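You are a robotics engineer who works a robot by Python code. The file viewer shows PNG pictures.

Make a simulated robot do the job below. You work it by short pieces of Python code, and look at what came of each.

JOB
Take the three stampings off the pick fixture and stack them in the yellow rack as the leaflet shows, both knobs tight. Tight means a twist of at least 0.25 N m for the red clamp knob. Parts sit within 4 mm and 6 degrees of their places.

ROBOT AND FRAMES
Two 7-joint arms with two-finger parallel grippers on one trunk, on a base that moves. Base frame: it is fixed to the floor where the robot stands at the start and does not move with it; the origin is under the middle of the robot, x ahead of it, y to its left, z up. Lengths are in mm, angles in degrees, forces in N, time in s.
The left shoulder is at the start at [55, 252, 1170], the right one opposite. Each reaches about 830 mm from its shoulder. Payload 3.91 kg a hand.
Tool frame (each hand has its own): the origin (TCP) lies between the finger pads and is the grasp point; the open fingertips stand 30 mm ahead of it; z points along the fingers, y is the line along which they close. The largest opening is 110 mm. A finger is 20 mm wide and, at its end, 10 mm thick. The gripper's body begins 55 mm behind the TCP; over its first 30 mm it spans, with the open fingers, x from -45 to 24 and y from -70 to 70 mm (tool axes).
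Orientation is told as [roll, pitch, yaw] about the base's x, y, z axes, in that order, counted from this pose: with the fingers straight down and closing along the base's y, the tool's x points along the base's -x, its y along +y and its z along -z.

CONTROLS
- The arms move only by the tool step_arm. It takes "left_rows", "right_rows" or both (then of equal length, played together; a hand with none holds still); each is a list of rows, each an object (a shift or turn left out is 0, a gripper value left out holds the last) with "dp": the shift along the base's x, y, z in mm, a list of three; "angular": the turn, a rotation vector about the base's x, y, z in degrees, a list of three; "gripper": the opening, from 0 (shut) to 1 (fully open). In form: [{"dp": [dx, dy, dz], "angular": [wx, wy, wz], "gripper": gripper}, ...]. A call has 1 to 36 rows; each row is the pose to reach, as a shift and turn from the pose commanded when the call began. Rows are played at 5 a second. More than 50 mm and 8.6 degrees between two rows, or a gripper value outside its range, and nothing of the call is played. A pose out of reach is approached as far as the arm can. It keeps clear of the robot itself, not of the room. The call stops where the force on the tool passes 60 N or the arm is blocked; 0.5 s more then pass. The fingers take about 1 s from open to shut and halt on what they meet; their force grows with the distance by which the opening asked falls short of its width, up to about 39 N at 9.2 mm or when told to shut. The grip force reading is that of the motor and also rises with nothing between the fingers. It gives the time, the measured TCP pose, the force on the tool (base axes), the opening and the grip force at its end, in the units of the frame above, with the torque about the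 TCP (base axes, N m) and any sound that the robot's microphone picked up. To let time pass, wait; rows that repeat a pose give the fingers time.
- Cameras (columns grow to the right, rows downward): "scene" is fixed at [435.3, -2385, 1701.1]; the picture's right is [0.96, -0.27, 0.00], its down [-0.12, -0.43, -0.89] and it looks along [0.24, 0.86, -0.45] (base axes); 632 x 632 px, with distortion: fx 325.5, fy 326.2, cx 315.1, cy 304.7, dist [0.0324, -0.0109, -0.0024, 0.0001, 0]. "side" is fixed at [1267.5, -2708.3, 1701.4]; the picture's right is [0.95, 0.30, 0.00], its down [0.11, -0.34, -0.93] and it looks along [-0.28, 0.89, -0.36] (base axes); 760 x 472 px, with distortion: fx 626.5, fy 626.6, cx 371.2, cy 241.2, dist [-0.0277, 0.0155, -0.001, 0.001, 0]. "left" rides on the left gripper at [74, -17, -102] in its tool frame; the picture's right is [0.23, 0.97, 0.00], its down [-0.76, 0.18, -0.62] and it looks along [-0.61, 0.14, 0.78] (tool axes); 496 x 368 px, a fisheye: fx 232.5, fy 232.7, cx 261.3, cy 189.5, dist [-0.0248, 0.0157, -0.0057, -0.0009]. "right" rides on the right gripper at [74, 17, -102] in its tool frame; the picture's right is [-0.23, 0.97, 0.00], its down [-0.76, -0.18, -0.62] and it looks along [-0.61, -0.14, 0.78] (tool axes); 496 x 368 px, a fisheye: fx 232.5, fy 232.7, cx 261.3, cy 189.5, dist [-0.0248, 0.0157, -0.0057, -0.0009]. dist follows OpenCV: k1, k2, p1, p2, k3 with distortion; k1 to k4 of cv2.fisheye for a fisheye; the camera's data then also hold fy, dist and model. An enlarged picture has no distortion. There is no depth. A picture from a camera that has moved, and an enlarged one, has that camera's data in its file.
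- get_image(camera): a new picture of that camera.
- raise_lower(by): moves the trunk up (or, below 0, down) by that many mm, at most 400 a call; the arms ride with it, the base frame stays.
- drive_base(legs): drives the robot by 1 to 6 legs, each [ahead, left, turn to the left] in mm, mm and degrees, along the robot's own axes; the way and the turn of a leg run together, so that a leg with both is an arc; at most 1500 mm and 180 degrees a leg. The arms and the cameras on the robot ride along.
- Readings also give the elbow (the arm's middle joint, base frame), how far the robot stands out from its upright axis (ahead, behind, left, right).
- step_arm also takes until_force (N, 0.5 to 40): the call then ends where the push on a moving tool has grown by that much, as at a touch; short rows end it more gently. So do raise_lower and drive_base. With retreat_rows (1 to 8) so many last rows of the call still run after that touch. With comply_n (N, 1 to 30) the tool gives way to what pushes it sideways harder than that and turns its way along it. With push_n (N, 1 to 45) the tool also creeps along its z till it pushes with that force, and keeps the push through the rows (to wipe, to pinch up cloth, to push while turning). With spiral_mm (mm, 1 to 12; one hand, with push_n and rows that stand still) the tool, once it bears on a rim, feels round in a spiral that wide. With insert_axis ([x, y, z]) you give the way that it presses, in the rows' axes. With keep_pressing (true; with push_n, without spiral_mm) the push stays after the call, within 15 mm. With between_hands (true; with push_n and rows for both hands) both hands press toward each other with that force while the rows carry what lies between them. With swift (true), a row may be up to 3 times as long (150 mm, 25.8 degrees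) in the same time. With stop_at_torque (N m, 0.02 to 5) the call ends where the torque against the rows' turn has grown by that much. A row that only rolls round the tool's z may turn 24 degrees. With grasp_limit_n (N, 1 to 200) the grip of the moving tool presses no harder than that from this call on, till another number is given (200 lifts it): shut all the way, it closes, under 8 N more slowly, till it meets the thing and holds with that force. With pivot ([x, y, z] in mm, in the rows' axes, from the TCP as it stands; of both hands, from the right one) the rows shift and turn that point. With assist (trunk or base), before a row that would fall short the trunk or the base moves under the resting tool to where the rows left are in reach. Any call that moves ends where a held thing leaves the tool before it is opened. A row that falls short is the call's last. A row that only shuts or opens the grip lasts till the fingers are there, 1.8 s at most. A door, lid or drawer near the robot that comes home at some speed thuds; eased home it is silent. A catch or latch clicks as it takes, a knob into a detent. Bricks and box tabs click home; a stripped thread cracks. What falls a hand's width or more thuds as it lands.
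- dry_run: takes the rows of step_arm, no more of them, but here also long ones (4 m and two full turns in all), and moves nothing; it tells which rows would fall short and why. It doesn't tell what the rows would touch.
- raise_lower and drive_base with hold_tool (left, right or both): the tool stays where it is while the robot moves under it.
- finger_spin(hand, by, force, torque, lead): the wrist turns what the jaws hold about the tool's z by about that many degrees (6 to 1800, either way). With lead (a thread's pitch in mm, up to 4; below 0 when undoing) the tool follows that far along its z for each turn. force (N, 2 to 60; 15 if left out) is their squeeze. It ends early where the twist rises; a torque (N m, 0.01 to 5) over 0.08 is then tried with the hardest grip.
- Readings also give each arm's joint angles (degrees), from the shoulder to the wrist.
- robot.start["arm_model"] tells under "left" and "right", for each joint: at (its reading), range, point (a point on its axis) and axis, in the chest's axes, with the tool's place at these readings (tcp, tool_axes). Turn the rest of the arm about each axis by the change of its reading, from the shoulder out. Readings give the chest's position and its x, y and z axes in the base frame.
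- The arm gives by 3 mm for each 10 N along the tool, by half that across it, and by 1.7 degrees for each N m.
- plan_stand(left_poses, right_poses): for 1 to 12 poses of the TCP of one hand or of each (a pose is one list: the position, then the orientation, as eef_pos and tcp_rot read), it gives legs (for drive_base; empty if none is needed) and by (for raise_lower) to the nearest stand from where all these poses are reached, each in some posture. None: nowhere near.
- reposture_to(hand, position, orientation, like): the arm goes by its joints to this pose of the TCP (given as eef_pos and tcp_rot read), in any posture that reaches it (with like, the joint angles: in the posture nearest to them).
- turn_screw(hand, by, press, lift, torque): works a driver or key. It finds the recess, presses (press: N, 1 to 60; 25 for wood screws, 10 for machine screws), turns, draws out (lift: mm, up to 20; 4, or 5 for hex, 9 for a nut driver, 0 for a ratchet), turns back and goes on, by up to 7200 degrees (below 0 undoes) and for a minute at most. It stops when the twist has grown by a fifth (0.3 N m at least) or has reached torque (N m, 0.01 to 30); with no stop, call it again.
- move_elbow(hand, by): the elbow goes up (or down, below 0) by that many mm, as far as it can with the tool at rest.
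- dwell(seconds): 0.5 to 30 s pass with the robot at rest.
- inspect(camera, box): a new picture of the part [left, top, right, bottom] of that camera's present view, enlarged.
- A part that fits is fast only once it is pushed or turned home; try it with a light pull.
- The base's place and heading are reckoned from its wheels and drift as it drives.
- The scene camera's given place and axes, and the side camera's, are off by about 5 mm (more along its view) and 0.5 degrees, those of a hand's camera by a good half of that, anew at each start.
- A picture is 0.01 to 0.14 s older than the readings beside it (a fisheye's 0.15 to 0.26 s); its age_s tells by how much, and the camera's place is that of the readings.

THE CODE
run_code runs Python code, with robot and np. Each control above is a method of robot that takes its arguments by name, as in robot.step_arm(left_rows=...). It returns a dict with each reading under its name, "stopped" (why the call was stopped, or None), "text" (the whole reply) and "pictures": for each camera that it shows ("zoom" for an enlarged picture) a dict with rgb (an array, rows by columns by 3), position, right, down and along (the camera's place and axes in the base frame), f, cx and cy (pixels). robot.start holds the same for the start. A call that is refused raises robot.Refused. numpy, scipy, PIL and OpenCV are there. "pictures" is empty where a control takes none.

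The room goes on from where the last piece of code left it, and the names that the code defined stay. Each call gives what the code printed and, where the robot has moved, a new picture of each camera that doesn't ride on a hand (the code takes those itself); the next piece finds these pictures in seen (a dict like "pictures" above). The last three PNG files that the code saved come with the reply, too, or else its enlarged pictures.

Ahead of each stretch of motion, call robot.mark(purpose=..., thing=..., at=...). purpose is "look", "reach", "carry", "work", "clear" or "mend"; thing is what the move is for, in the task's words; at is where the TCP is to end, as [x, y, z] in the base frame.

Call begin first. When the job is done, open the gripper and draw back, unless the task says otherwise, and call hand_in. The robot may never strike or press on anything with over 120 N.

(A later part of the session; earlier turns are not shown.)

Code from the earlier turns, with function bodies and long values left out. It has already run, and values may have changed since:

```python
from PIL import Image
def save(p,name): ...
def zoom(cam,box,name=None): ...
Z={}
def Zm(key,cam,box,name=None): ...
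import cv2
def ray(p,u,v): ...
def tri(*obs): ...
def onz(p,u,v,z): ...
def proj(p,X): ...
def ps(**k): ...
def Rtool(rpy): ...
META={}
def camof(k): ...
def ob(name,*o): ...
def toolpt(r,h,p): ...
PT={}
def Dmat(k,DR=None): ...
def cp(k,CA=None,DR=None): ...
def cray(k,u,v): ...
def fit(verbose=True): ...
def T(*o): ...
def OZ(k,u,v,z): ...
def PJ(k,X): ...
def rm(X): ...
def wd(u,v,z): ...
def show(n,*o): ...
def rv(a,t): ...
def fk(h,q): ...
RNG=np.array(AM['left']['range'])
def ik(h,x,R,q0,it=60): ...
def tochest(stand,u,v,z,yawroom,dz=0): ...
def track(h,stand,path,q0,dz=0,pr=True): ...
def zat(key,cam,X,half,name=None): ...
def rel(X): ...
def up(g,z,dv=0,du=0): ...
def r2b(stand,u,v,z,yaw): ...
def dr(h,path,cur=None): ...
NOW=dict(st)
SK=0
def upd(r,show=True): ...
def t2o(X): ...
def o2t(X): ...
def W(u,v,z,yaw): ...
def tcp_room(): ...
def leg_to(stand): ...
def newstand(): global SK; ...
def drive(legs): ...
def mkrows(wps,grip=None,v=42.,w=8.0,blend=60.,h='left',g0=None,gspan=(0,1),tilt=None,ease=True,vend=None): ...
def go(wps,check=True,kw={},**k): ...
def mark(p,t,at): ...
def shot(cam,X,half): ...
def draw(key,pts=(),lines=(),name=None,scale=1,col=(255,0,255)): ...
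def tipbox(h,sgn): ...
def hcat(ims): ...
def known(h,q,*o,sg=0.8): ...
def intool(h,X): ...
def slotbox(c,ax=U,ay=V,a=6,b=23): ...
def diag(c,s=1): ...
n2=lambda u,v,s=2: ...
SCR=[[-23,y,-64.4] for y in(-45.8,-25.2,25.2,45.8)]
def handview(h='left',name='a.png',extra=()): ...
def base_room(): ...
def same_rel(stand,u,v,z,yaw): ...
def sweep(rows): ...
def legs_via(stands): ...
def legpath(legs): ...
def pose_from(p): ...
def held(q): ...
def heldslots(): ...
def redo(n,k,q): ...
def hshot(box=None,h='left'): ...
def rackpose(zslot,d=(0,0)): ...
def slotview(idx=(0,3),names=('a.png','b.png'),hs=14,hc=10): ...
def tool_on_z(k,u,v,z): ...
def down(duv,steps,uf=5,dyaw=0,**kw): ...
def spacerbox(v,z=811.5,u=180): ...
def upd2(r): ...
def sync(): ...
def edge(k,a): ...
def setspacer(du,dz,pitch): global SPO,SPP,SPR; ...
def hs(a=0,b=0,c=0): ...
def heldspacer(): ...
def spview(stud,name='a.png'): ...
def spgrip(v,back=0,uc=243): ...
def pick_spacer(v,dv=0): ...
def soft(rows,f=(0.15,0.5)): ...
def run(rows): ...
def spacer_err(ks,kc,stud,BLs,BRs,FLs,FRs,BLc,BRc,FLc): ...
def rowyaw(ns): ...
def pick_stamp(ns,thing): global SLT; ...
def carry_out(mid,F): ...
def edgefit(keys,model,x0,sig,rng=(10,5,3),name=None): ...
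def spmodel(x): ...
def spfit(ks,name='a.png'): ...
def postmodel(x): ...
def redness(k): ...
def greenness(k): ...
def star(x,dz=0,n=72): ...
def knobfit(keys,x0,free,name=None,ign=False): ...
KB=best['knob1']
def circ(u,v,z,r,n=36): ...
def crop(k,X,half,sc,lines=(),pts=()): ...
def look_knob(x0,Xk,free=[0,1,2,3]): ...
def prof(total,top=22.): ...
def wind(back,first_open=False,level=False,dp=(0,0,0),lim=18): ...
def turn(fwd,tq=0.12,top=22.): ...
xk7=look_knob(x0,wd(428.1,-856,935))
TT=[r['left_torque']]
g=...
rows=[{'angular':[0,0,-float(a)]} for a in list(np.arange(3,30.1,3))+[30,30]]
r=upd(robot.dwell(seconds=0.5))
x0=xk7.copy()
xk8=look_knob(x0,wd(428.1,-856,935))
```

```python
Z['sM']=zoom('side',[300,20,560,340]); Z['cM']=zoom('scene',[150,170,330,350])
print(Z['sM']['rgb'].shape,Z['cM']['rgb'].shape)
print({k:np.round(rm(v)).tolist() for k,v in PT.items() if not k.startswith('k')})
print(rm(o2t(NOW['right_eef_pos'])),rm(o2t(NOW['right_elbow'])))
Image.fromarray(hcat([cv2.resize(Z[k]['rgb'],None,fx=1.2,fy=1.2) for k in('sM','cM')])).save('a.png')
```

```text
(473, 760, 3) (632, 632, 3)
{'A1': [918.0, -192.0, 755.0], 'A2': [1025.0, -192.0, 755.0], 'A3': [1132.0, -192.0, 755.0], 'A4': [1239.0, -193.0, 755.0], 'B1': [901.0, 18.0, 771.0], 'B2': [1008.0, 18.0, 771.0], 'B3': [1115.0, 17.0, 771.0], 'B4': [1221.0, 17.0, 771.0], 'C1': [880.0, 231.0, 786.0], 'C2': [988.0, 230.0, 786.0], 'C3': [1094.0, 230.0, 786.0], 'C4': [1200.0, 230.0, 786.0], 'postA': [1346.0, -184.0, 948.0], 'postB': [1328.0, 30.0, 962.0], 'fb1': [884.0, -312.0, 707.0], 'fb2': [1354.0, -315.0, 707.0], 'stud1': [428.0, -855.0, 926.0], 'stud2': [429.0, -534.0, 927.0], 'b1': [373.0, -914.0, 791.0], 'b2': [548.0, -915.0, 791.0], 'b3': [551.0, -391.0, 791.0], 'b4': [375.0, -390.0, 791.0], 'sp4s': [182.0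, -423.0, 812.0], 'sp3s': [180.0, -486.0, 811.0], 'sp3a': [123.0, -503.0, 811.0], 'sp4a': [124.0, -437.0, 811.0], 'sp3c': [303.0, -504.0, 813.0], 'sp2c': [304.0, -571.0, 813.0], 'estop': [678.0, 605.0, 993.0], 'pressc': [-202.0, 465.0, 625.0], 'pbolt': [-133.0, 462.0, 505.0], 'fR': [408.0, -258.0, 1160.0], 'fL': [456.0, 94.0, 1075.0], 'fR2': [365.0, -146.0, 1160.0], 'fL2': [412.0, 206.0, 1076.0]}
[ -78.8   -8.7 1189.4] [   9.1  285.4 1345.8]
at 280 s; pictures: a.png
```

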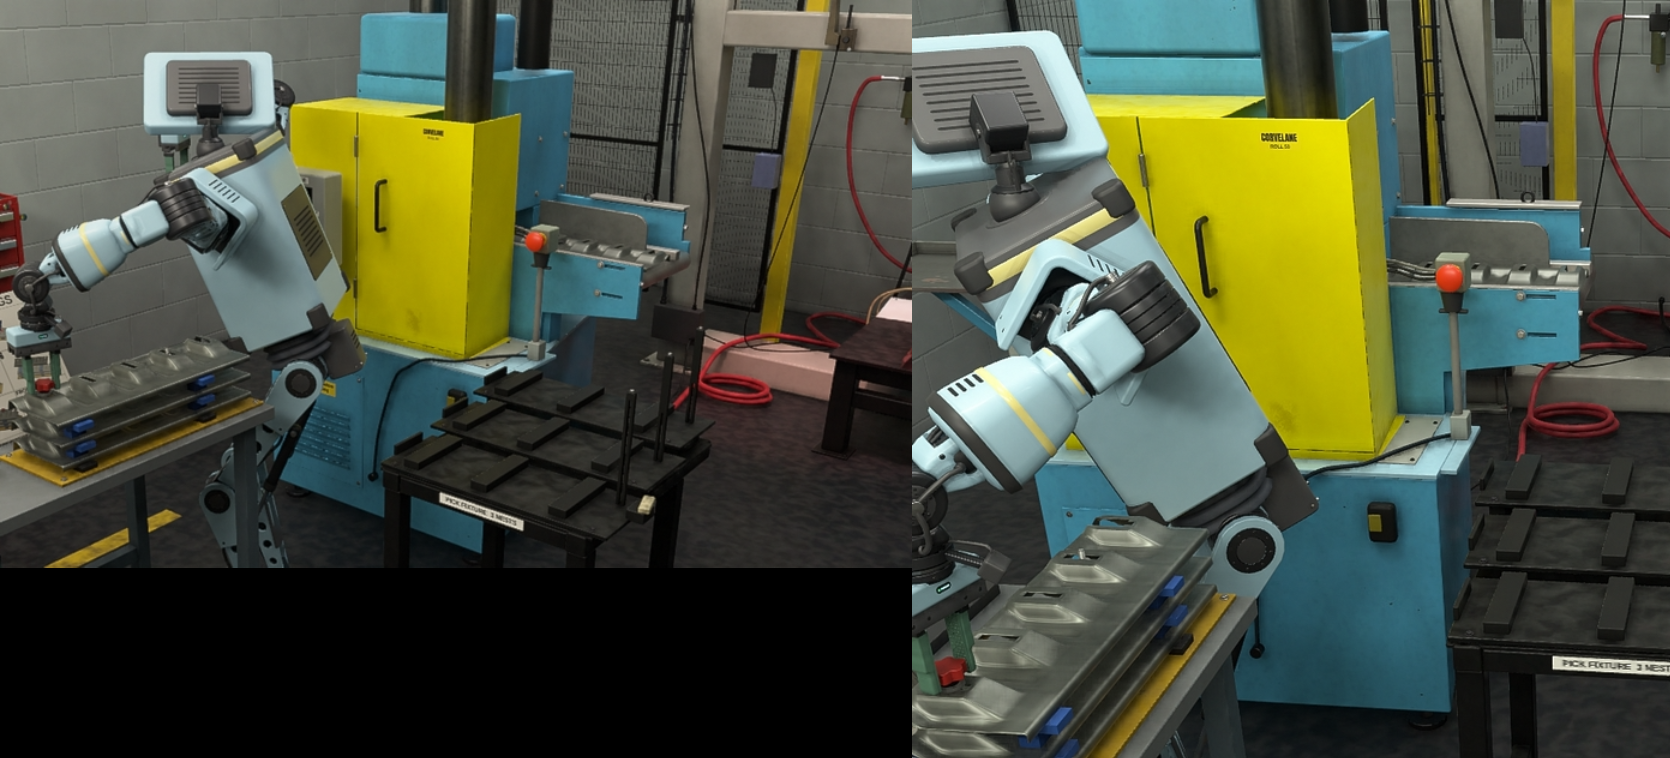

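```python
print(RNG)
q0=NOW['left_joint angles']; K0=(327.,-149.,-150.4)
for yk in (166.7,346.7):
    print('--- yaw',yk)
    q,_=track('left',K0,[(427,-855,954,164.3),(427,-855,1000,164.3+(yk-164.3)*.1),(407,-995,1000,164.3+(yk-164.3)*.7),(407,-995,817,yk),(407,-995,1000,yk),(429,-740,1000,346.7 if yk>200 else 260)],q0)
    yy=346.7 if yk>200 else 260
    for hd in (-105,-95):
        qq=q.copy()
        for h_ in np.linspace(-150.4,hd,6)[1:]: qq,_o=track('left',(327.,-149.,h_),[(429,-740,1000,yy)],qq,pr=False)
        print('hd',hd,np.round(qq)); track('left',(327.,-149.,hd),[(429,-740,1000,yy),(429,-534,1000,345),(429,-534,954,345)],qq)
```

```text
[[ -66.  170.]
 [ -23.  147.]
 [-147.  147.]
 [   2.  144.]
 [-164.  164.]
 [-115.  115.]
 [-172.  172.]]
--- yaw 166.7
(427, -855, 954, 164.3) [70, 113, -69, 99, 103, -69, -58] err 0.0 mg 34 elbow [ -13.  569. 1249.]
(427, -855, 1000, 164.54000000000002) [72, 115, -63, 99, 105, -76, -59] err 0.0 mg 32 elbow [ -23.  565. 1258.]
(407, -995, 1000, 165.98) [72, 84, -35, 53, 79, -98, -77] err 0.1 mg 17 elbow [ 111.  581. 1153.]
(407, -995, 817, 166.7) [59, 74, -47, 40, 89, -74, -82] err 0.0 mg 38 elbow [ 137.  566. 1092.]
(407, -995, 1000, 166.7) [80, 85, -46, 53, 81, -97, -76] err 0.1 mg 18 elbow [ 110.  581. 1158.]
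(429, -740, 1000, 260) [74, 129, -68, 126, 104, -68, 49] err 0.0 mg 18 elbow [ -84.  528. 1298.]
hd -105 [117.  44. -92.  92.  93. -90.  53.]
(429, -740, 1000, 260) [117, 44, -92, 92, 93, -90, 53] err 0.0 mg 25 elbow [ 316.  460. 1187.]
(429, -534, 1000, 345) [122, 53, -95, 136, 95, -88, 172] err 3.1 mg 0 elbow [ 278.  499. 1199.]
(429, -534, 954, 345) [110, 53, -92, 136, 85, -88, 172] err 4.0 mg 0 elbow [ 279.  499. 1157.]
hd -95 [117.  27. -93.  78.  94. -90.  47.]
(429, -740, 1000, 260) [117, 27, -93, 78, 94, -90, 47] err 0.0 mg 25 elbow [ 365.  375. 1189.]
(429, -534, 1000, 345) [123, 39, -96, 127, 96, -85, 167] err 0.1 mg 5 elbow [ 328.  440. 1212.]
(429, -534, 954, 345) [114, 39, -96, 127, 87, -86, 168] err 0.1 mg 4 elbow [ 332.  440. 1169.]
--- yaw 346.7
(427, -855, 954, 164.3) [70, 113, -69, 99, 103, -69, -58] err 0.0 mg 34 elbow [ -13.  569. 1249.]
(427, -855, 1000, 182.54000000000002) [71, 115, -63, 99, 105, -76, -41] err 0.0 mg 32 elbow [ -22.  564. 1259.]
(407, -995, 1000, 291.98) [68, 83, -30, 53, 77, -99, 48] err 0.1 mg 16 elbow [ 112.  581. 1150.]
(407, -995, 817, 346.7) [57, 74, -43, 40, 87, -75, 98] err 0.0 mg 38 elbow [ 137.  566. 1089.]
(407, -995, 1000, 346.7) [77, 85, -43, 53, 81, -97, 103] err 0.1 mg 18 elbow [ 110.  581. 1157.]
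(429, -740, 1000, 346.7) [69, 130, -67, 126, 106, -65, 135] err 0.0 mg 17 elbow [ -77.  523. 1314.]
hd -105 [-41. 142.  56.  92. 110. -72. 136.]
(429, -740, 1000, 346.7) [-41, 142, 56, 92, 110, -72, 136] err 0.1 mg 5 elbow [ 313.  438. 1273.]
(429, -534, 1000, 345) [-25, 137, 47, 136, 104, -62, 168] err 0.2 mg 4 elbow [ 262.  461. 1328.]
(429, -534, 954, 345) [-34, 137, 48, 136, 94, -61, 172] err 4.4 mg 0 elbow [ 284.  463. 1291.]
hd -95 [-51. 147.  69.  80. 107. -78. 132.]
(429, -740, 1000, 346.7) [-51, 147, 69, 80, 107, -78, 132] err 69.5 mg 0 elbow [ 342.  410. 1237.]
(429, -534, 1000, 345) [-36, 146, 60, 127, 105, -66, 163] err 0.1 mg 1 elbow [ 313.  415. 1306.]
(429, -534, 954, 345) [-43, 147, 59, 127, 96, -65, 167] err 0.1 mg 0 elbow [ 330.  413. 1272.]
at 280 s; pictures: none, as the robot has not moved
```

```python
print('stack corner',[np.round(rm(OZ('h251',*n2(148,188),z))).tolist() for z in (890,897)],[np.round(rm(OZ('h251',*n2(328,655),z))).tolist() for z in (890,897)])
mark('clear','first red clamp knob',W(426,-857,990,164.3)[:3])
r=upd(robot.step_arm(left_rows=[{'gripper':56/110},{'dp':[0,0,10],'gripper':56/110},{'dp':[0,0,26]},{'dp':[0,0,36]}]))
sync(); print(tcp_room())
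x0=xk8.copy()
xk9=look_knob(x0,wd(428.1,-856,935))
```

```text
stack corner [[380.0, -915.0, 890.0], [381.0, -912.0, 897.0]] [[525.0, -910.0, 890.0], [521.0, -907.0, 897.0]]
t 281.4 stop None pos [88.4, -958.5, 989.4] rot [0.0, -0.2, 142.2] F [0.1, 0.2, 0.7] T [-0.01, -0.01, -0.02] w 56.3 g 0.1 q [59.6, 116.8, -59.0, 98.7, 109.8, -68.5, -61.7]
   left joints allow a turn about the tool's z of: [110.0, -260.0] | stops so far: 1
(array([ 427.4, -856.3,  989. ]), np.float64(163.29154468666184))
('s285', 'c286')
knob [427.51, -855.51, 941.82, -10.78, 20.59, 2.47, 12.67] err 102.5
s285 origin 219 71 scale 2
c286 origin 156 145 scale 2
at 281 s; pictures: scene, side, a.png
```

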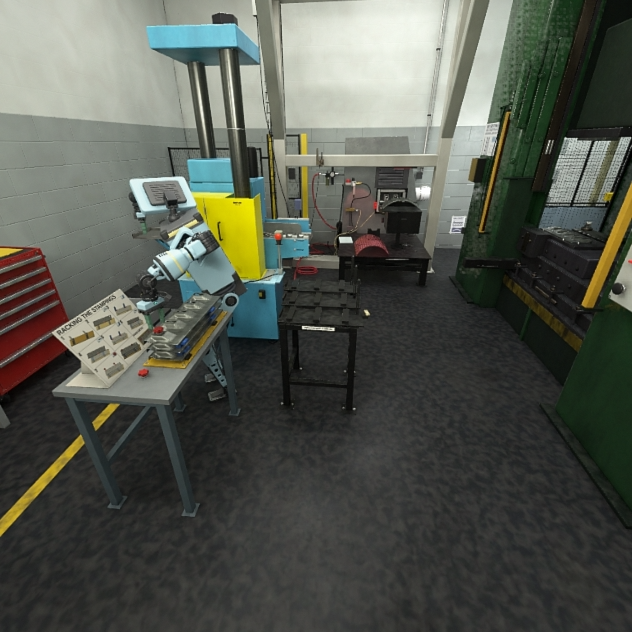

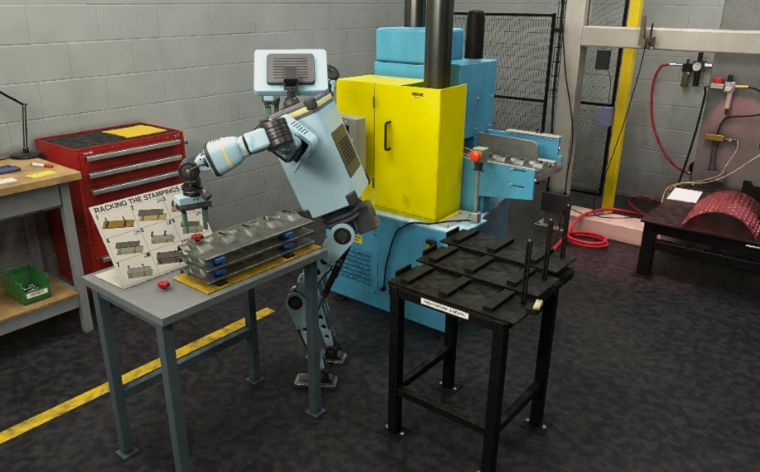

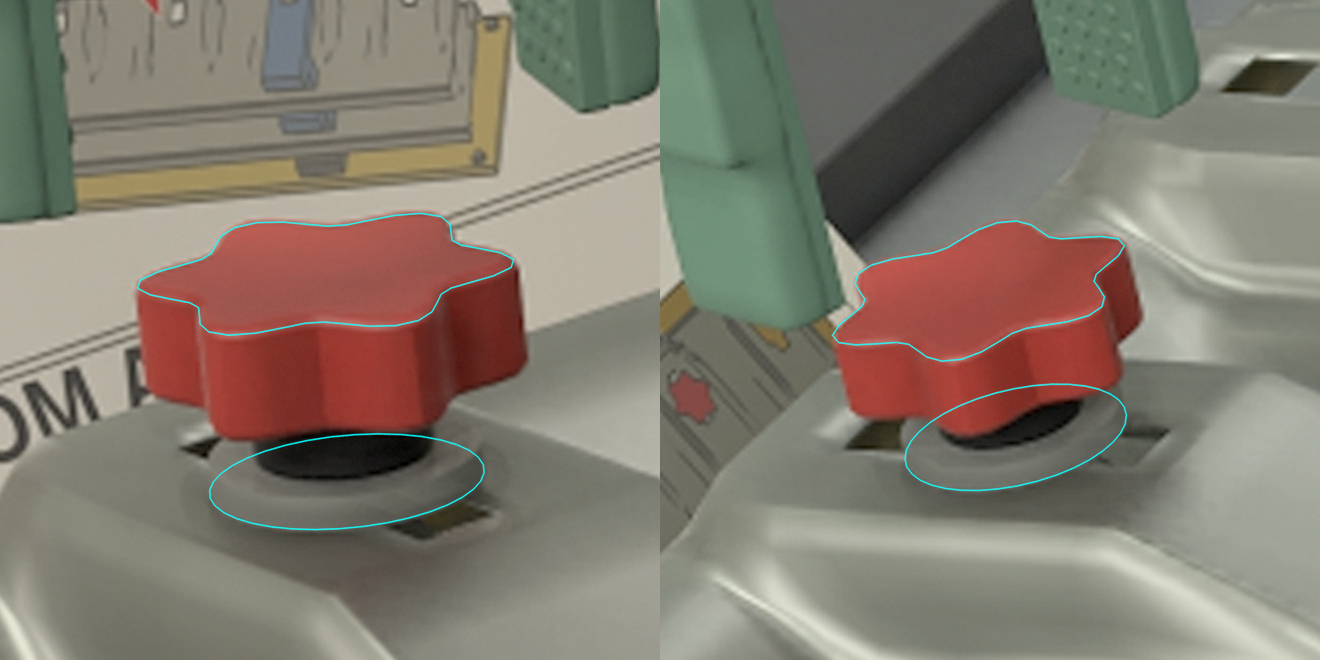

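```python
mark('reach','second red clamp knob',W(KB[0],KB[1],817,166.7)[:3])
r=go([W(KB[0]-1,KB[1]-1,992,166.7),W(KB[0]-1,KB[1]-1,848,166.7)],blend=45,grip=58/110)
sync(); print(tcp_room())
ks=handview(name='a.png')
k=hshot([130,60,390,320]); print(k)
x=knobfit([k],KB,[0,1,3],name='b.png',ign=True)
t,Rt=META[k][2:4]; print('cam-pose tcp',rm(o2t(t)),'delta',x[:2]-rm(o2t(t+Rt@[0,0,42]))[:2])
```

```text
9 rows
t 284.0 stop None pos [17.9, -1079.4, 847.6] rot [0.3, -0.2, 145.8] F [0.0, -0.4, -0.4] T [-0.01, -0.03, -0.01] w 58.3 g 0.0 q [52.6, 75.2, -31.0, 45.3, 81.6, -80.0, -79.2]
   left joints allow a turn about the tool's z of: [90.0, -250.0] | stops so far: 1
(array([ 404.6, -994.7,  848.4]), np.float64(166.90995574260955))
('s287', 'c288')
h289
knob [404.26, -994.09, 805.79, -73.15, 20.58, 2.47, 12.64] err 34.1
cam-pose tcp [ 404.5 -994.2  849.2] delta [-0.1  0.2]
at 284 s; pictures: scene, side, a.png, b.png
```

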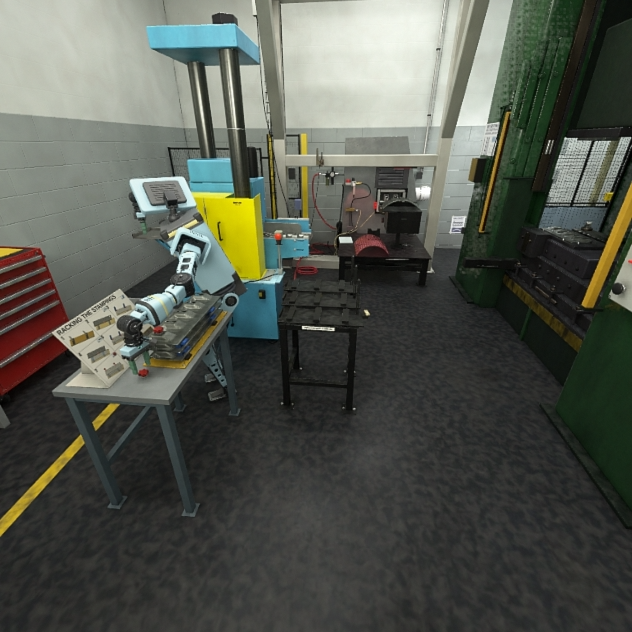

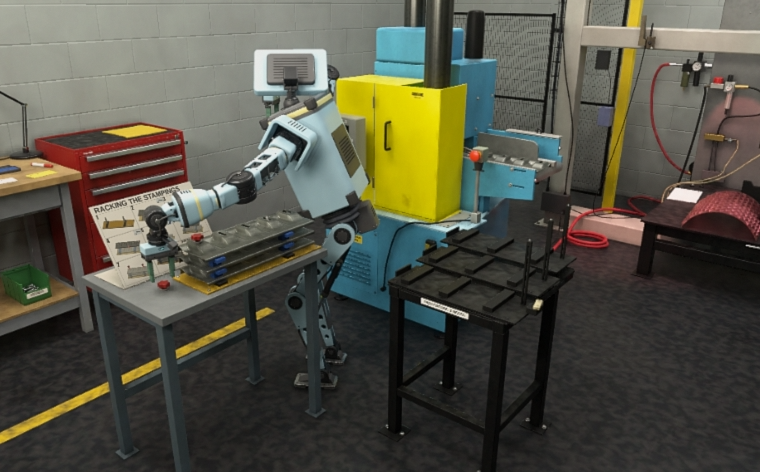

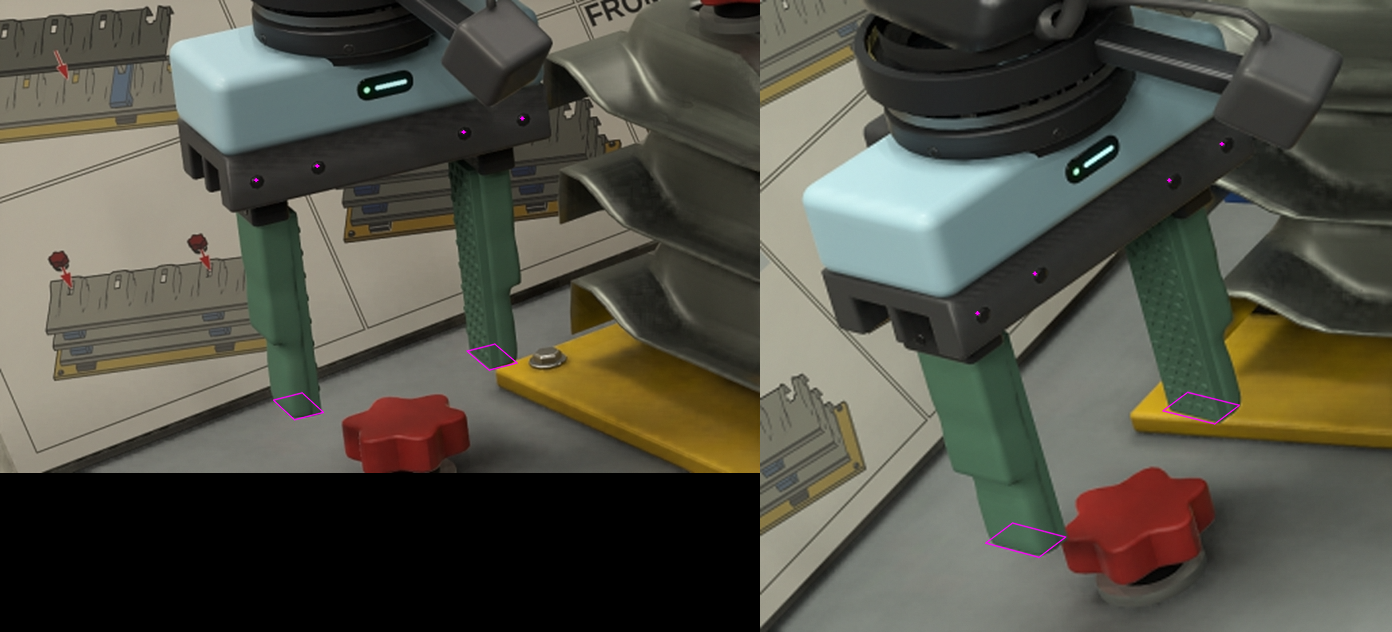

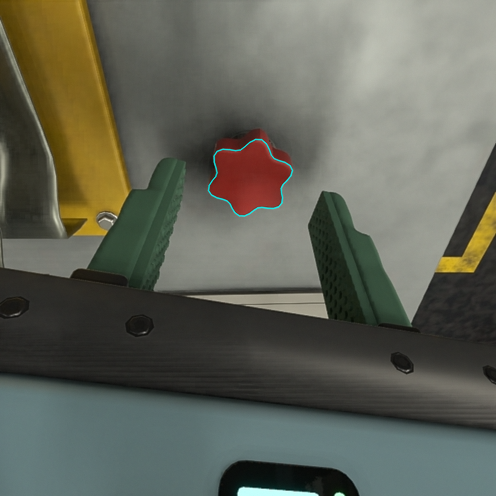

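```python
print(rm(o2t(NOW['left_elbow'])))
d=Dmat(SK)[0].T@wd(0.7,0.1,0)
rows=[{'dp':[float(d[0]*f),float(d[1]*f),-z],'gripper':g} for f,z,g in [(0.6,8,0.51),(1,20,0.47),(1,28,0.44),(1,30.3,0.42),(1,30.3,0.42),(1,30.3,0.0)]]
r=upd(robot.step_arm(left_rows=rows,grasp_limit_n=200))
sync(); print(tcp_room())
k=hshot([190,90,330,230]); print(k)
x=knobfit([k],np.r_[tcp_room()[0][:2],KB[2:]],[0,1,3],name='b.png',ign=True)
t,Rt=META[k][2:4]; R_,t_=Dmat(SK); Xo=R_.T@(wd(*x[:3])-t_); print('knob top in tool',Rt.T@(Xo-t))
p,_=tcp_room()
for yy in (230,260):
    rows=soft(mkrows([W(p[0],p[1],1000,175),W(440,-770,1000,yy)],blend=[35]))
    print(yy,len(rows),robot.dry_run(left_rows=rows)['text'])
```

```text
[ 501.2 -708.4 1093.3]
t 285.7 stop None pos [17.9, -1080.1, 818.1] rot [0.1, -0.2, 145.7] F [0.2, 1.0, 0.0] T [-0.01, 0.0, 0.0] w 39.6 g 38.7 q [53.4, 71.5, -31.4, 40.2, 79.8, -77.7, -81.9]
   left joints allow a turn about the tool's z of: [90.0, -250.0] | stops so far: 1
(array([ 406. , -995.3,  817.9]), np.float64(166.76993885529964))
h290
knob [406.42, -995.26, 805.79, -73.46, 20.58, 2.47, 12.64] err 475.9
knob top in tool [-0.5  0.6 11.9]
230 16 every row is in reach
260 19 every row is in reach
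at 286 s; pictures: scene, side, b.png
```

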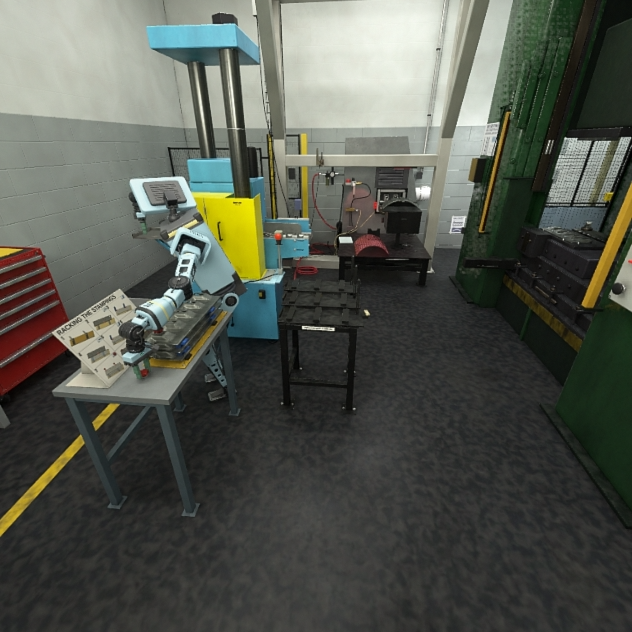

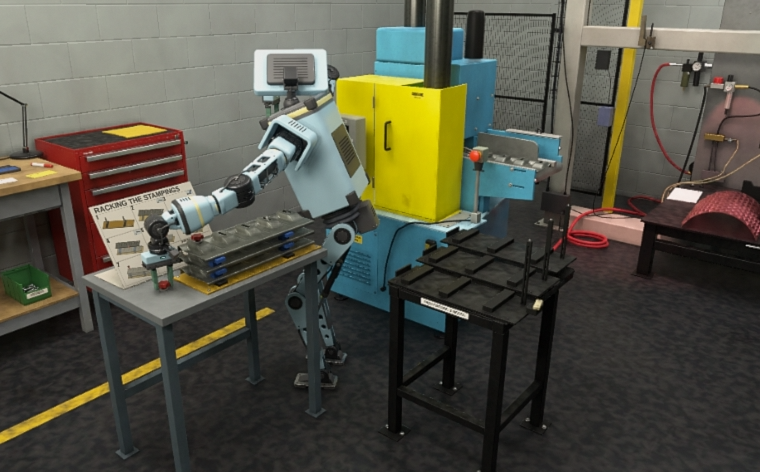

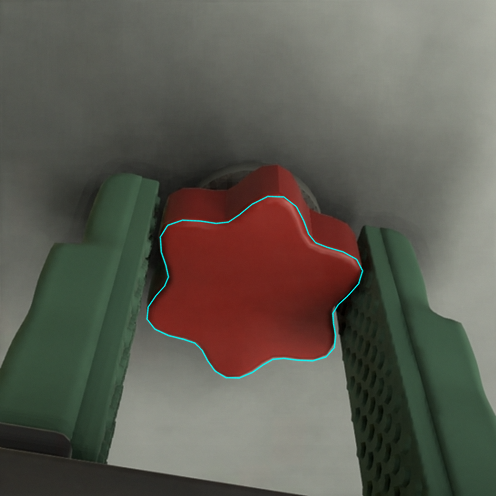

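```python
S2=rm(PT['stud2'])
mark('carry','second red clamp knob',W(S2[0],S2[1],963,330)[:3])
rows=soft(mkrows([W(p[0],p[1],1002,175),W(435,-765,1002,255)],blend=[35]))
r=run(rows); sync(); print(tcp_room(), rm(o2t(NOW['left_elbow'])))
q0=NOW['left_joint angles']
for hd in (-105,-98):
    qq=np.array(q0,float)
    for h_ in np.linspace(-150.4,hd,8)[1:]:
        qq,_o=track('left',(327.,-149.,h_),[(435,-765,1002,255)],qq,pr=False); print(round(h_),np.round(qq))
    track('left',(327.,-149.,hd),[(435,-765,1002,255),(429,-534,1000,325),(429,-534,954,325)],qq)
legs=legs_via([(329,-143,-100)]); print(legs,legpath(legs))
```

```text
19 rows
t 290.0 stop None pos [129.5, -876.2, 1002.3] rot [0.0, -0.1, -125.8] F [0.2, -0.5, -0.4] T [-0.02, 0.02, 0.02] w 39.6 g 38.9 q [57.9, 132.3, -62.6, 120.3, 113.2, -58.4, 36.1]
   left joints allow a turn about the tool's z of: [210.0, -160.0] | stops so far: 1
(array([ 436.3, -765.4, 1002.4]), np.float64(-104.7152960126245)) [ 627.9 -573.6 1344.7]
-144 [ 67. 117. -56. 118. 103. -73.  44.]
-137 [ 47. 109. -34. 115. 103. -75.  47.]
-131 [ 78.  86. -49. 111.  90. -96.  50.]
-124 [109.  75. -81. 106.  90. -95.  50.]
-118 [115.  64. -88. 100.  91. -93.  49.]
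-111 [117.  53. -91.  93.  92. -92.  46.]
-105 [117.  42. -92.  85.  93. -91.  43.]
(435, -765, 1002, 255) [117, 42, -92, 85, 93, -91, 43] err 0.0 mg 24 elbow [ 322.  452. 1186.]
(429, -534, 1000, 325) [120, 53, -93, 136, 95, -89, 153] err 0.1 mg 8 elbow [ 278.  499. 1196.]
(429, -534, 954, 325) [111, 53, -93, 136, 86, -87, 153] err 0.1 mg 8 elbow [ 280.  499. 1160.]
-143 [ 64. 116. -53. 118. 103. -73.  45.]
-135 [ 37. 108. -23. 114. 103. -75.  47.]
-128 [ -3. 110.  17. 109. 104. -74.  47.]
-120 [-24. 121.  37. 102. 108. -72.  46.]
-113 [-36. 131.  49.  95. 109. -73.  43.]
-105 [-44. 142.  58.  86. 109. -75.  40.]
-98 [-51. 147.  68.  76. 107. -79.  37.]
(435, -765, 1002, 255) [-51, 147, 68, 76, 107, -79, 37] err 46.8 mg 0 elbow [ 342.  410. 1237.]
(429, -534, 1000, 325) [-35, 142, 59, 130, 104, -67, 146] err 0.1 mg 5 elbow [ 301.  434. 1303.]
(429, -534, 954, 325) [-42, 143, 57, 130, 95, -65, 149] err 0.1 mg 4 elbow [ 318.  431. 1273.]
[[-6.097940346291987, -1.8533137476936608, 50.33748400682663]] {'legF': 297.6, 'legB': 294.6, 'fixF': 546.5, 'fixB': 591.1}
at 290 s; pictures: scene, side
```

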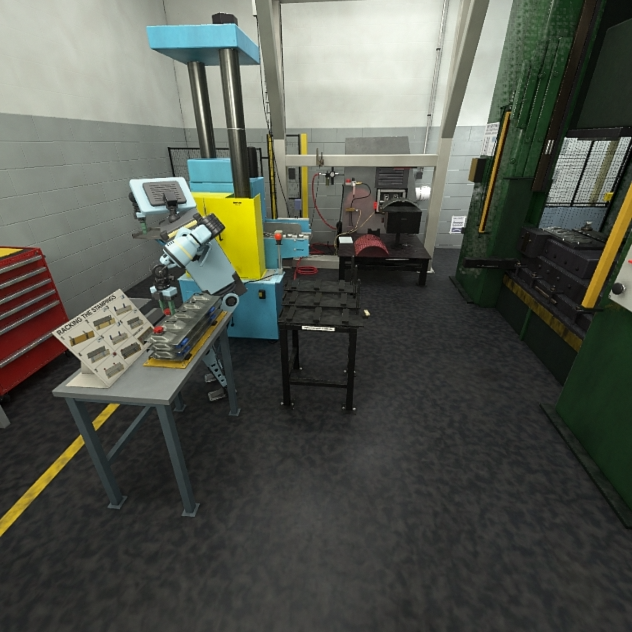

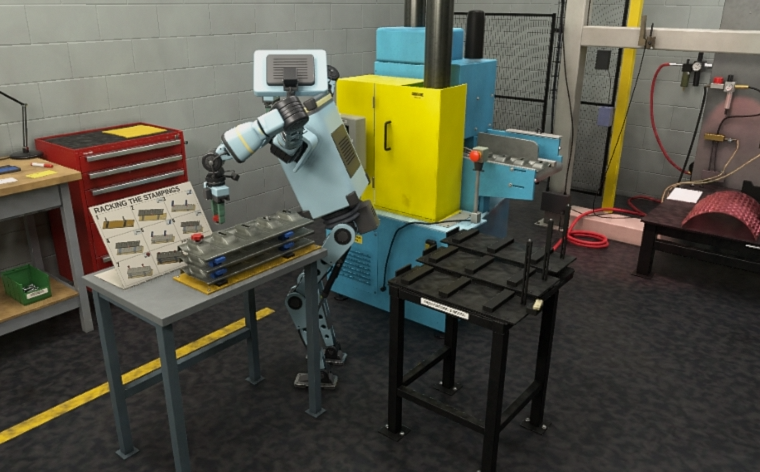

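```python
legs=legs_via([(330,-130,-105)]); print(legs,legpath(legs))
r=upd(robot.drive_base(legs=legs,hold_tool='left')); newstand()
sync(); print(SK,base_room(),tcp_room(), rm(o2t(NOW['left_elbow'])))
ks=handview(name='a.png')
k=hshot(); print(k)
Image.fromarray(draw(k,pts=[PT['stud2']],scale=2)).save('b.png')
```

```text
[[-17.165501273082096, -9.447322186162628, 45.33748400682663]] {'legF': 298.3, 'legB': 295.9, 'fixF': 546.2, 'fixB': 584.8}
t 292.8 stop None pos [130.3, -876.0, 1003.3] rot [0.1, 0.1, -125.9] F [-0.4, -0.6, -0.4] T [0.01, 0.01, -0.02] w 39.6 g 38.8 q [37.9, 108.7, -24.2, 113.1, 103.6, -75.0, 46.6]
   stops so far: 1 | cut short: leg 1
8 (np.float64(330.42395236363905), np.float64(-143.38721698690676), np.float64(-136.13748400682658)) (array([ 437.2, -765.1, 1003.2]), np.float64(-104.78238629553539)) [ 686.3 -597.  1268.4]
('s291', 'c292')
h293
at 293 s; pictures: scene, side, a.png, b.png
```

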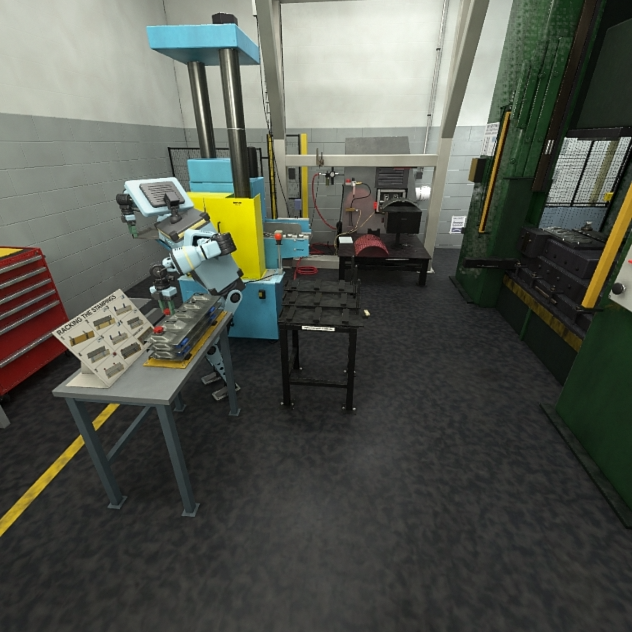

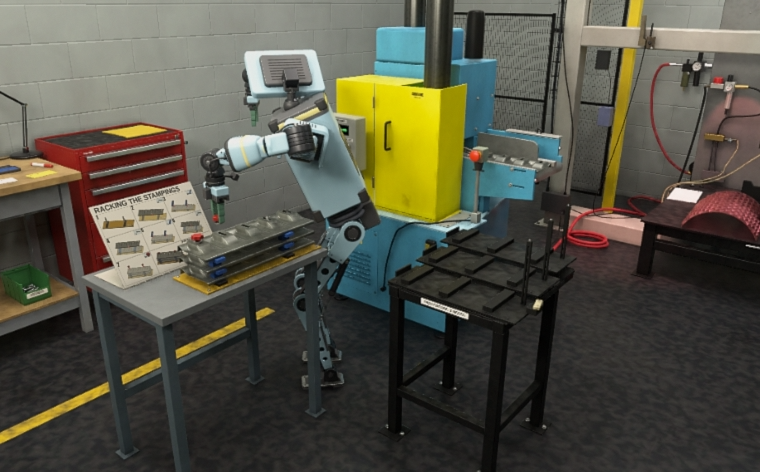

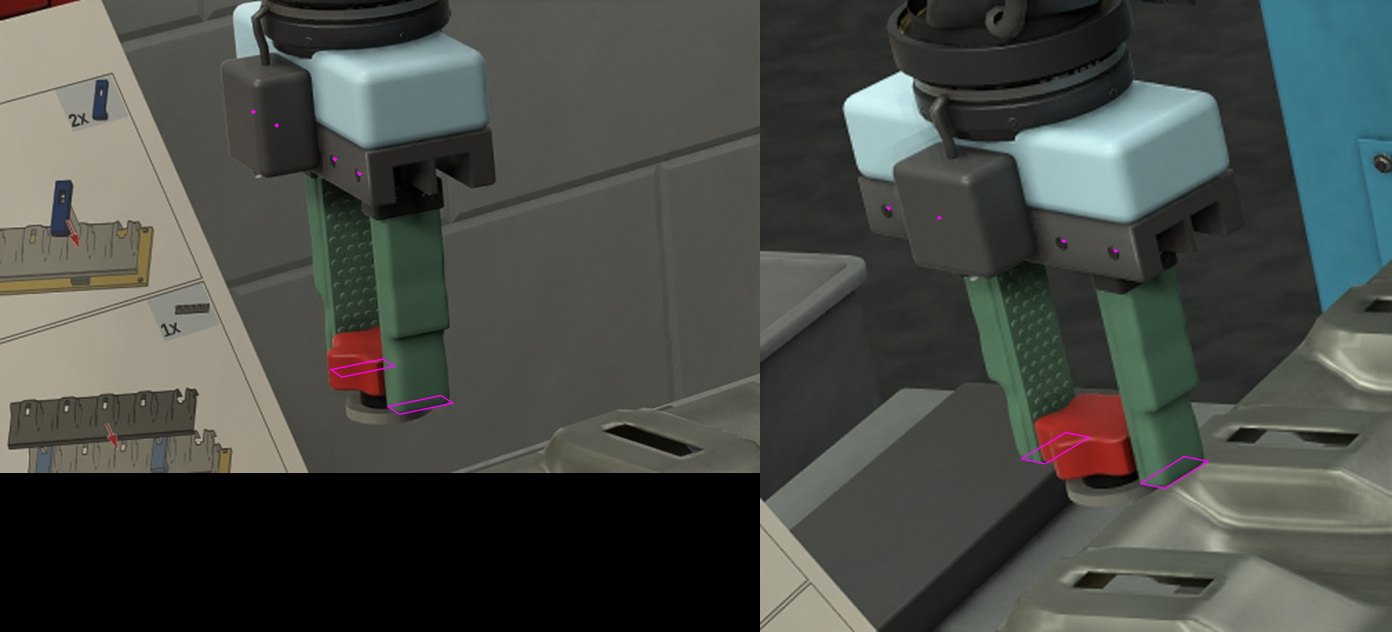

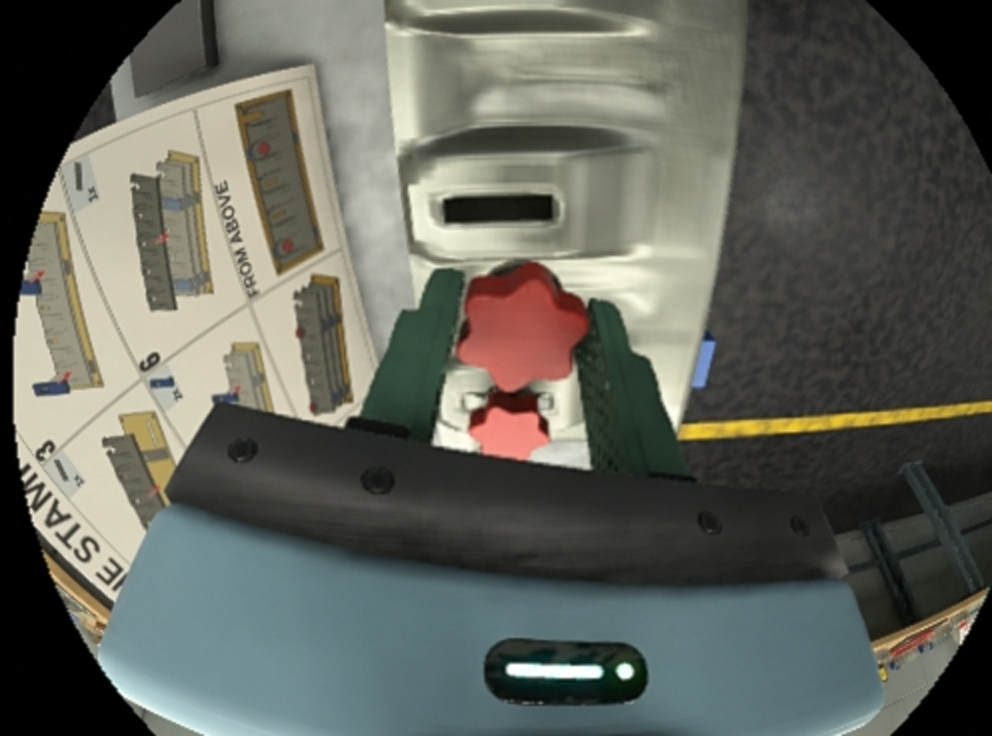

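```python
print(r['text'])
print(rm(o2t(NOW['right_eef_pos'])),rm(o2t(NOW['right_elbow'])))
print(rm(PT['pressc']))
```

```text
time: 292.8
left_eef_pos: [130.3, -876.0, 1003.3]
left_tcp_rot: [0.1, 0.1, -125.9]
left_wrist_force: [-0.4, -0.6, -0.4]
left_torque: [0.01, 0.01, -0.02]
left_width: 39.6
left_grip_force: 38.8
left_joint angles: [37.9, 108.7, -24.2, 113.1, 103.6, -75.0, 46.6]
left_elbow: [423.9, -809.0, 1268.4]
right_eef_pos: [-132.5, -70.4, 1190.0]
right_tcp_rot: [0.1, -0.2, -157.4]
right_wrist_force: [0.3, -0.2, -0.5]
right_torque: [0.0, 0.02, -0.01]
right_width: 109.9
right_grip_force: 0.1
right_joint angles: [29.4, 119.3, 27.4, 130.8, -46.6, 92.9, -132.1]
right_elbow: [-12.8, 212.9, 1344.7]
trunk travel left (down, up): [-428.0, 86.0]
robot x, y, heading: [254.8, -257.8, -157.2]
stands out: [404.0, 280.0, 641.0, 615.0]
chest position: [222.2, -272.0, 1175.7]
chest axes: [[-0.8455, -0.3522, -0.4014], [0.3847, -0.9231, -0.0003], [-0.3704, -0.1547, 0.9159]]
stops so far: 1
cut short: leg 1
[ -98.3 -107.7 1190. ] [ -88.5  199.7 1344.7]
[-202.2  465.2  625.1]
at 293 s; pictures: none, as the robot has not moved
```

```python
r=upd(robot.move_elbow(hand='left',by=-120)); sync(); print(tcp_room(), rm(o2t(NOW['left_elbow'])))
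qq=np.array(NOW['left_joint angles'],float)
for h_ in np.linspace(-136.1,-105,7)[1:]:
    qq,_o=track('left',(330.,-140.,h_),[(437,-765,1002,255)],qq,pr=False); print(round(h_),np.round(qq))
```

```text
t 296.3 stop None pos [130.2, -875.9, 1003.2] rot [0.1, 0.1, -125.9] F [-0.3, -0.1, -0.2] T [0.03, 0.03, 0.0] w 39.6 g 39.4 q [141.5, 95.9, -111.1, 113.1, 90.0, -97.4, 49.2]
   stops so far: 1
(array([ 437.1, -765. , 1003.1]), np.float64(-104.78480834600592)) [ 695.5 -604.2 1154.2]
-131 [100.  86. -72. 109.  91. -95.  49.]
-126 [109.  77. -81. 105.  90. -95.  49.]
-121 [114.  68. -87. 100.  91. -94.  48.]
-115 [116.  59. -90.  95.  91. -92.  46.]
-110 [117.  50. -91.  89.  92. -91.  44.]
-105 [117.  41. -92.  82.  93. -91.  42.]
at 296 s; pictures: scene, side
```

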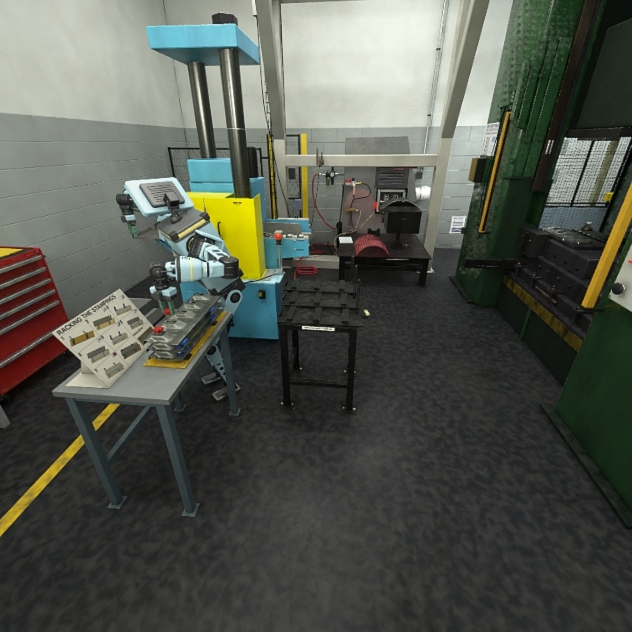

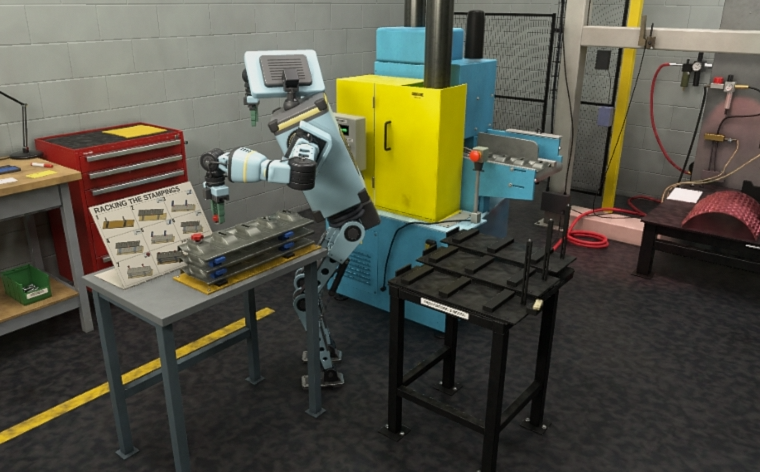

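```python
legs=legs_via([(330,-130,-102)]); print(legs,legpath(legs))
r=upd(robot.drive_base(legs=legs,hold_tool='left')); newstand()
sync(); print(SK,base_room(),tcp_room(), rm(o2t(NOW['left_elbow'])))
ks=handview(name='a.png')
for yy in (315,325,335):
    rows=mkrows([W(S2[0],S2[1],1000,yy),W(S2[0],S2[1],972,yy)],blend=[25])
    print(yy,len(rows),robot.dry_run(left_rows=rows)['text'])
```

```text
[[-11.601688786258293, -6.899697088960812, 34.13748400682661]] {'legF': 300.8, 'legB': 301.7, 'fixF': 545.5, 'fixB': 584.9}
t 302.0 stop None pos [129.1, -875.4, 1002.2] rot [0.3, 0.2, -125.6] F [-0.2, 0.1, 0.1] T [-0.02, 0.02, -0.01] w 39.6 g 39.0 q [129.2, 32.1, -111.9, 75.2, 106.1, -80.9, 36.8]
   stops so far: 1
9 (np.float64(334.2533240719254), np.float64(-133.0182289784376), np.float64(-102.03748400682662)) (array([ 435.6, -765.5, 1002.1]), np.float64(-104.59224277198199)) [ 652.9 -551.2 1234.9]
('s294', 'c295')
315 11 every row is in reach
325 12 every row is in reach
335 13 every row is in reach
at 302 s; pictures: scene, side, a.png
```

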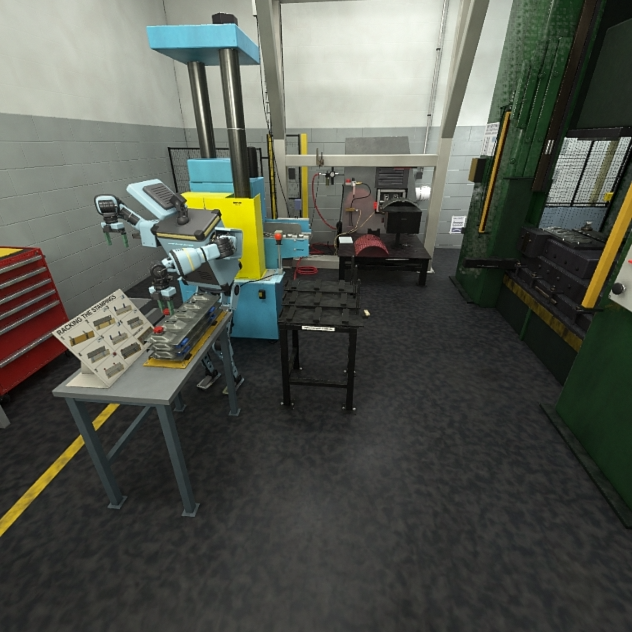

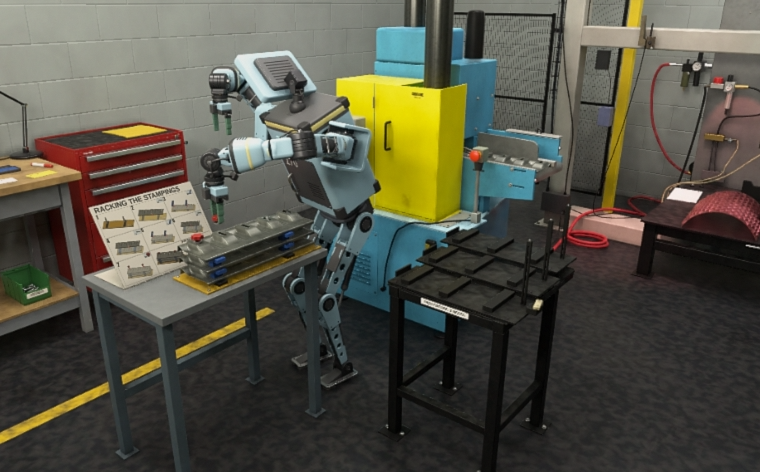

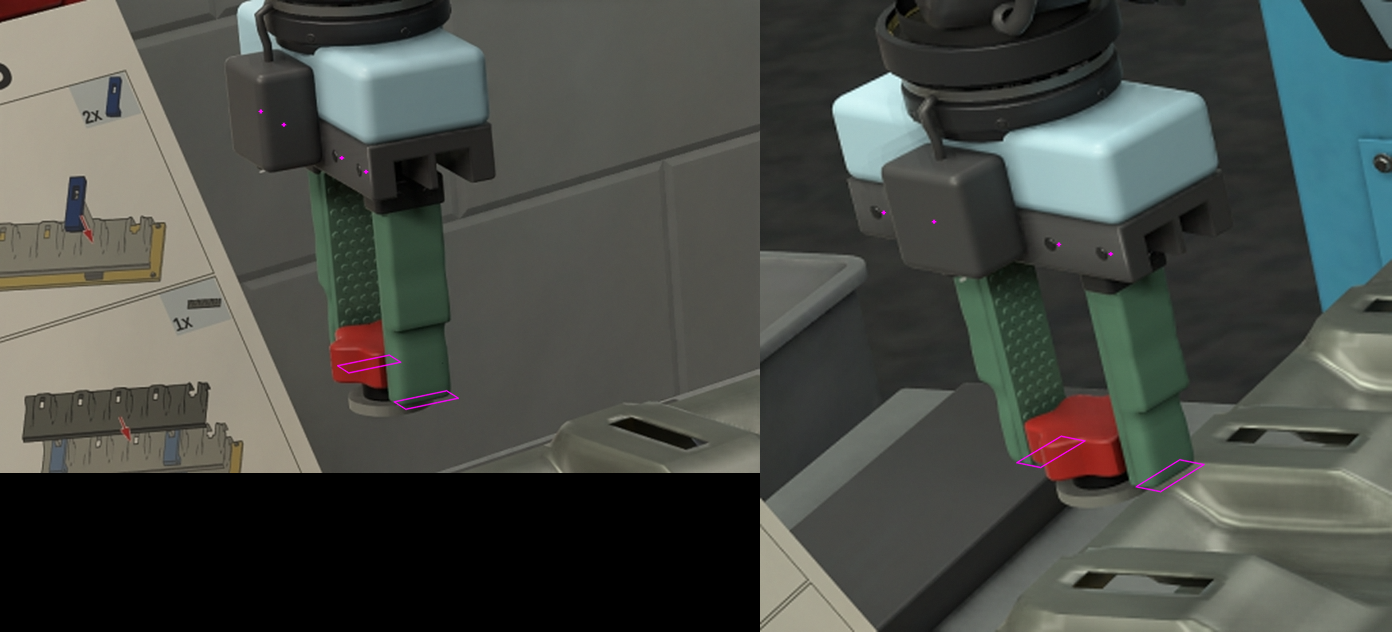

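```python
X1=T(('s294',336,157),('c295',1052-760,244))[0]; X2=T(('s294',360,171),('c295',1103-760,254))[0]
for i in range(4): print(i,rm(X1-held(SCR[i])),rm(X2-held(SCR[i])))
off=np.mean([min([X-held(q) for q in SCR],key=np.linalg.norm) for X in (X1,X2)],0); print(rm(off))
tg=np.array([429.0,-534.5])-rm(off)[:2]
r=go([W(tg[0],tg[1],1000,327),W(tg[0],tg[1],972,327)],blend=[25])
sync(); print(tcp_room())
Xk=PT['stud2']+np.array([0,0,6.])
k2=(shot('side',Xk,22),shot('scene',Xk,14)); print(k2)
x0=np.array([429,-534.5,959.5,tcp_room()[1]-60.2,20.59,2.47,12.67])
xb=knobfit(list(k2),x0,[0,1,2,3],ign=True)
L=[circ(xb[0],xb[1],xb[2]-25,15),circ(429,-534.5,927.3,3),circ(429,-534.5,924.3,4),circ(429,-534.5,917.3,4)]
Xk=PT['stud2']+np.array([0,0,3.])
Image.fromarray(hcat([crop(k2[0],Xk,88,4),crop(k2[1],Xk,70,5)])).save('a.png')
Image.fromarray(hcat([crop(k2[0],Xk,88,4,L),crop(k2[1],Xk,70,5,L)])).save('b.png')
kh=hshot([190,60,330,200]); print(kh)
Image.fromarray(draw(kh,scale=2)).save('c.png')
```

```text
0 [ 67.2 -19.    0.7] [ 86.7 -24.    0.6]
1 [ 47.3 -13.8   0.6] [ 66.8 -18.8   0.5]
2 [-1.5 -1.1  0.4] [18.  -6.1  0.2]
3 [-21.4   4.1   0.3] [-1.9 -0.9  0.1]
[-1.7 -1.   0.3]
12 rows
t 305.0 stop None pos [209.2, -656.9, 972.2] rot [0.1, -0.1, -54.0] F [0.3, -0.2, -0.1] T [-0.01, 0.0, -0.03] w 39.6 g 38.5 q [141.6, 43.1, -121.2, 130.3, 98.3, -68.8, 149.6]
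   left joints allow a turn about the tool's z of: [320.0, -20.0] | stops so far: 1
(array([ 432.3, -533.1,  972.2]), np.float64(-32.91537928567706))
('s296', 'c297')
knob [430.16, -535.2, 959.04, -92.19, 20.59, 2.47, 12.67] err 397.8
s296 origin 288 164 scale 4
c297 origin 251 250 scale 5
s296 origin 288 164 scale 4
c297 origin 251 250 scale 5
h298
at 305 s; pictures: scene, side, a.png, b.png, c.png
```

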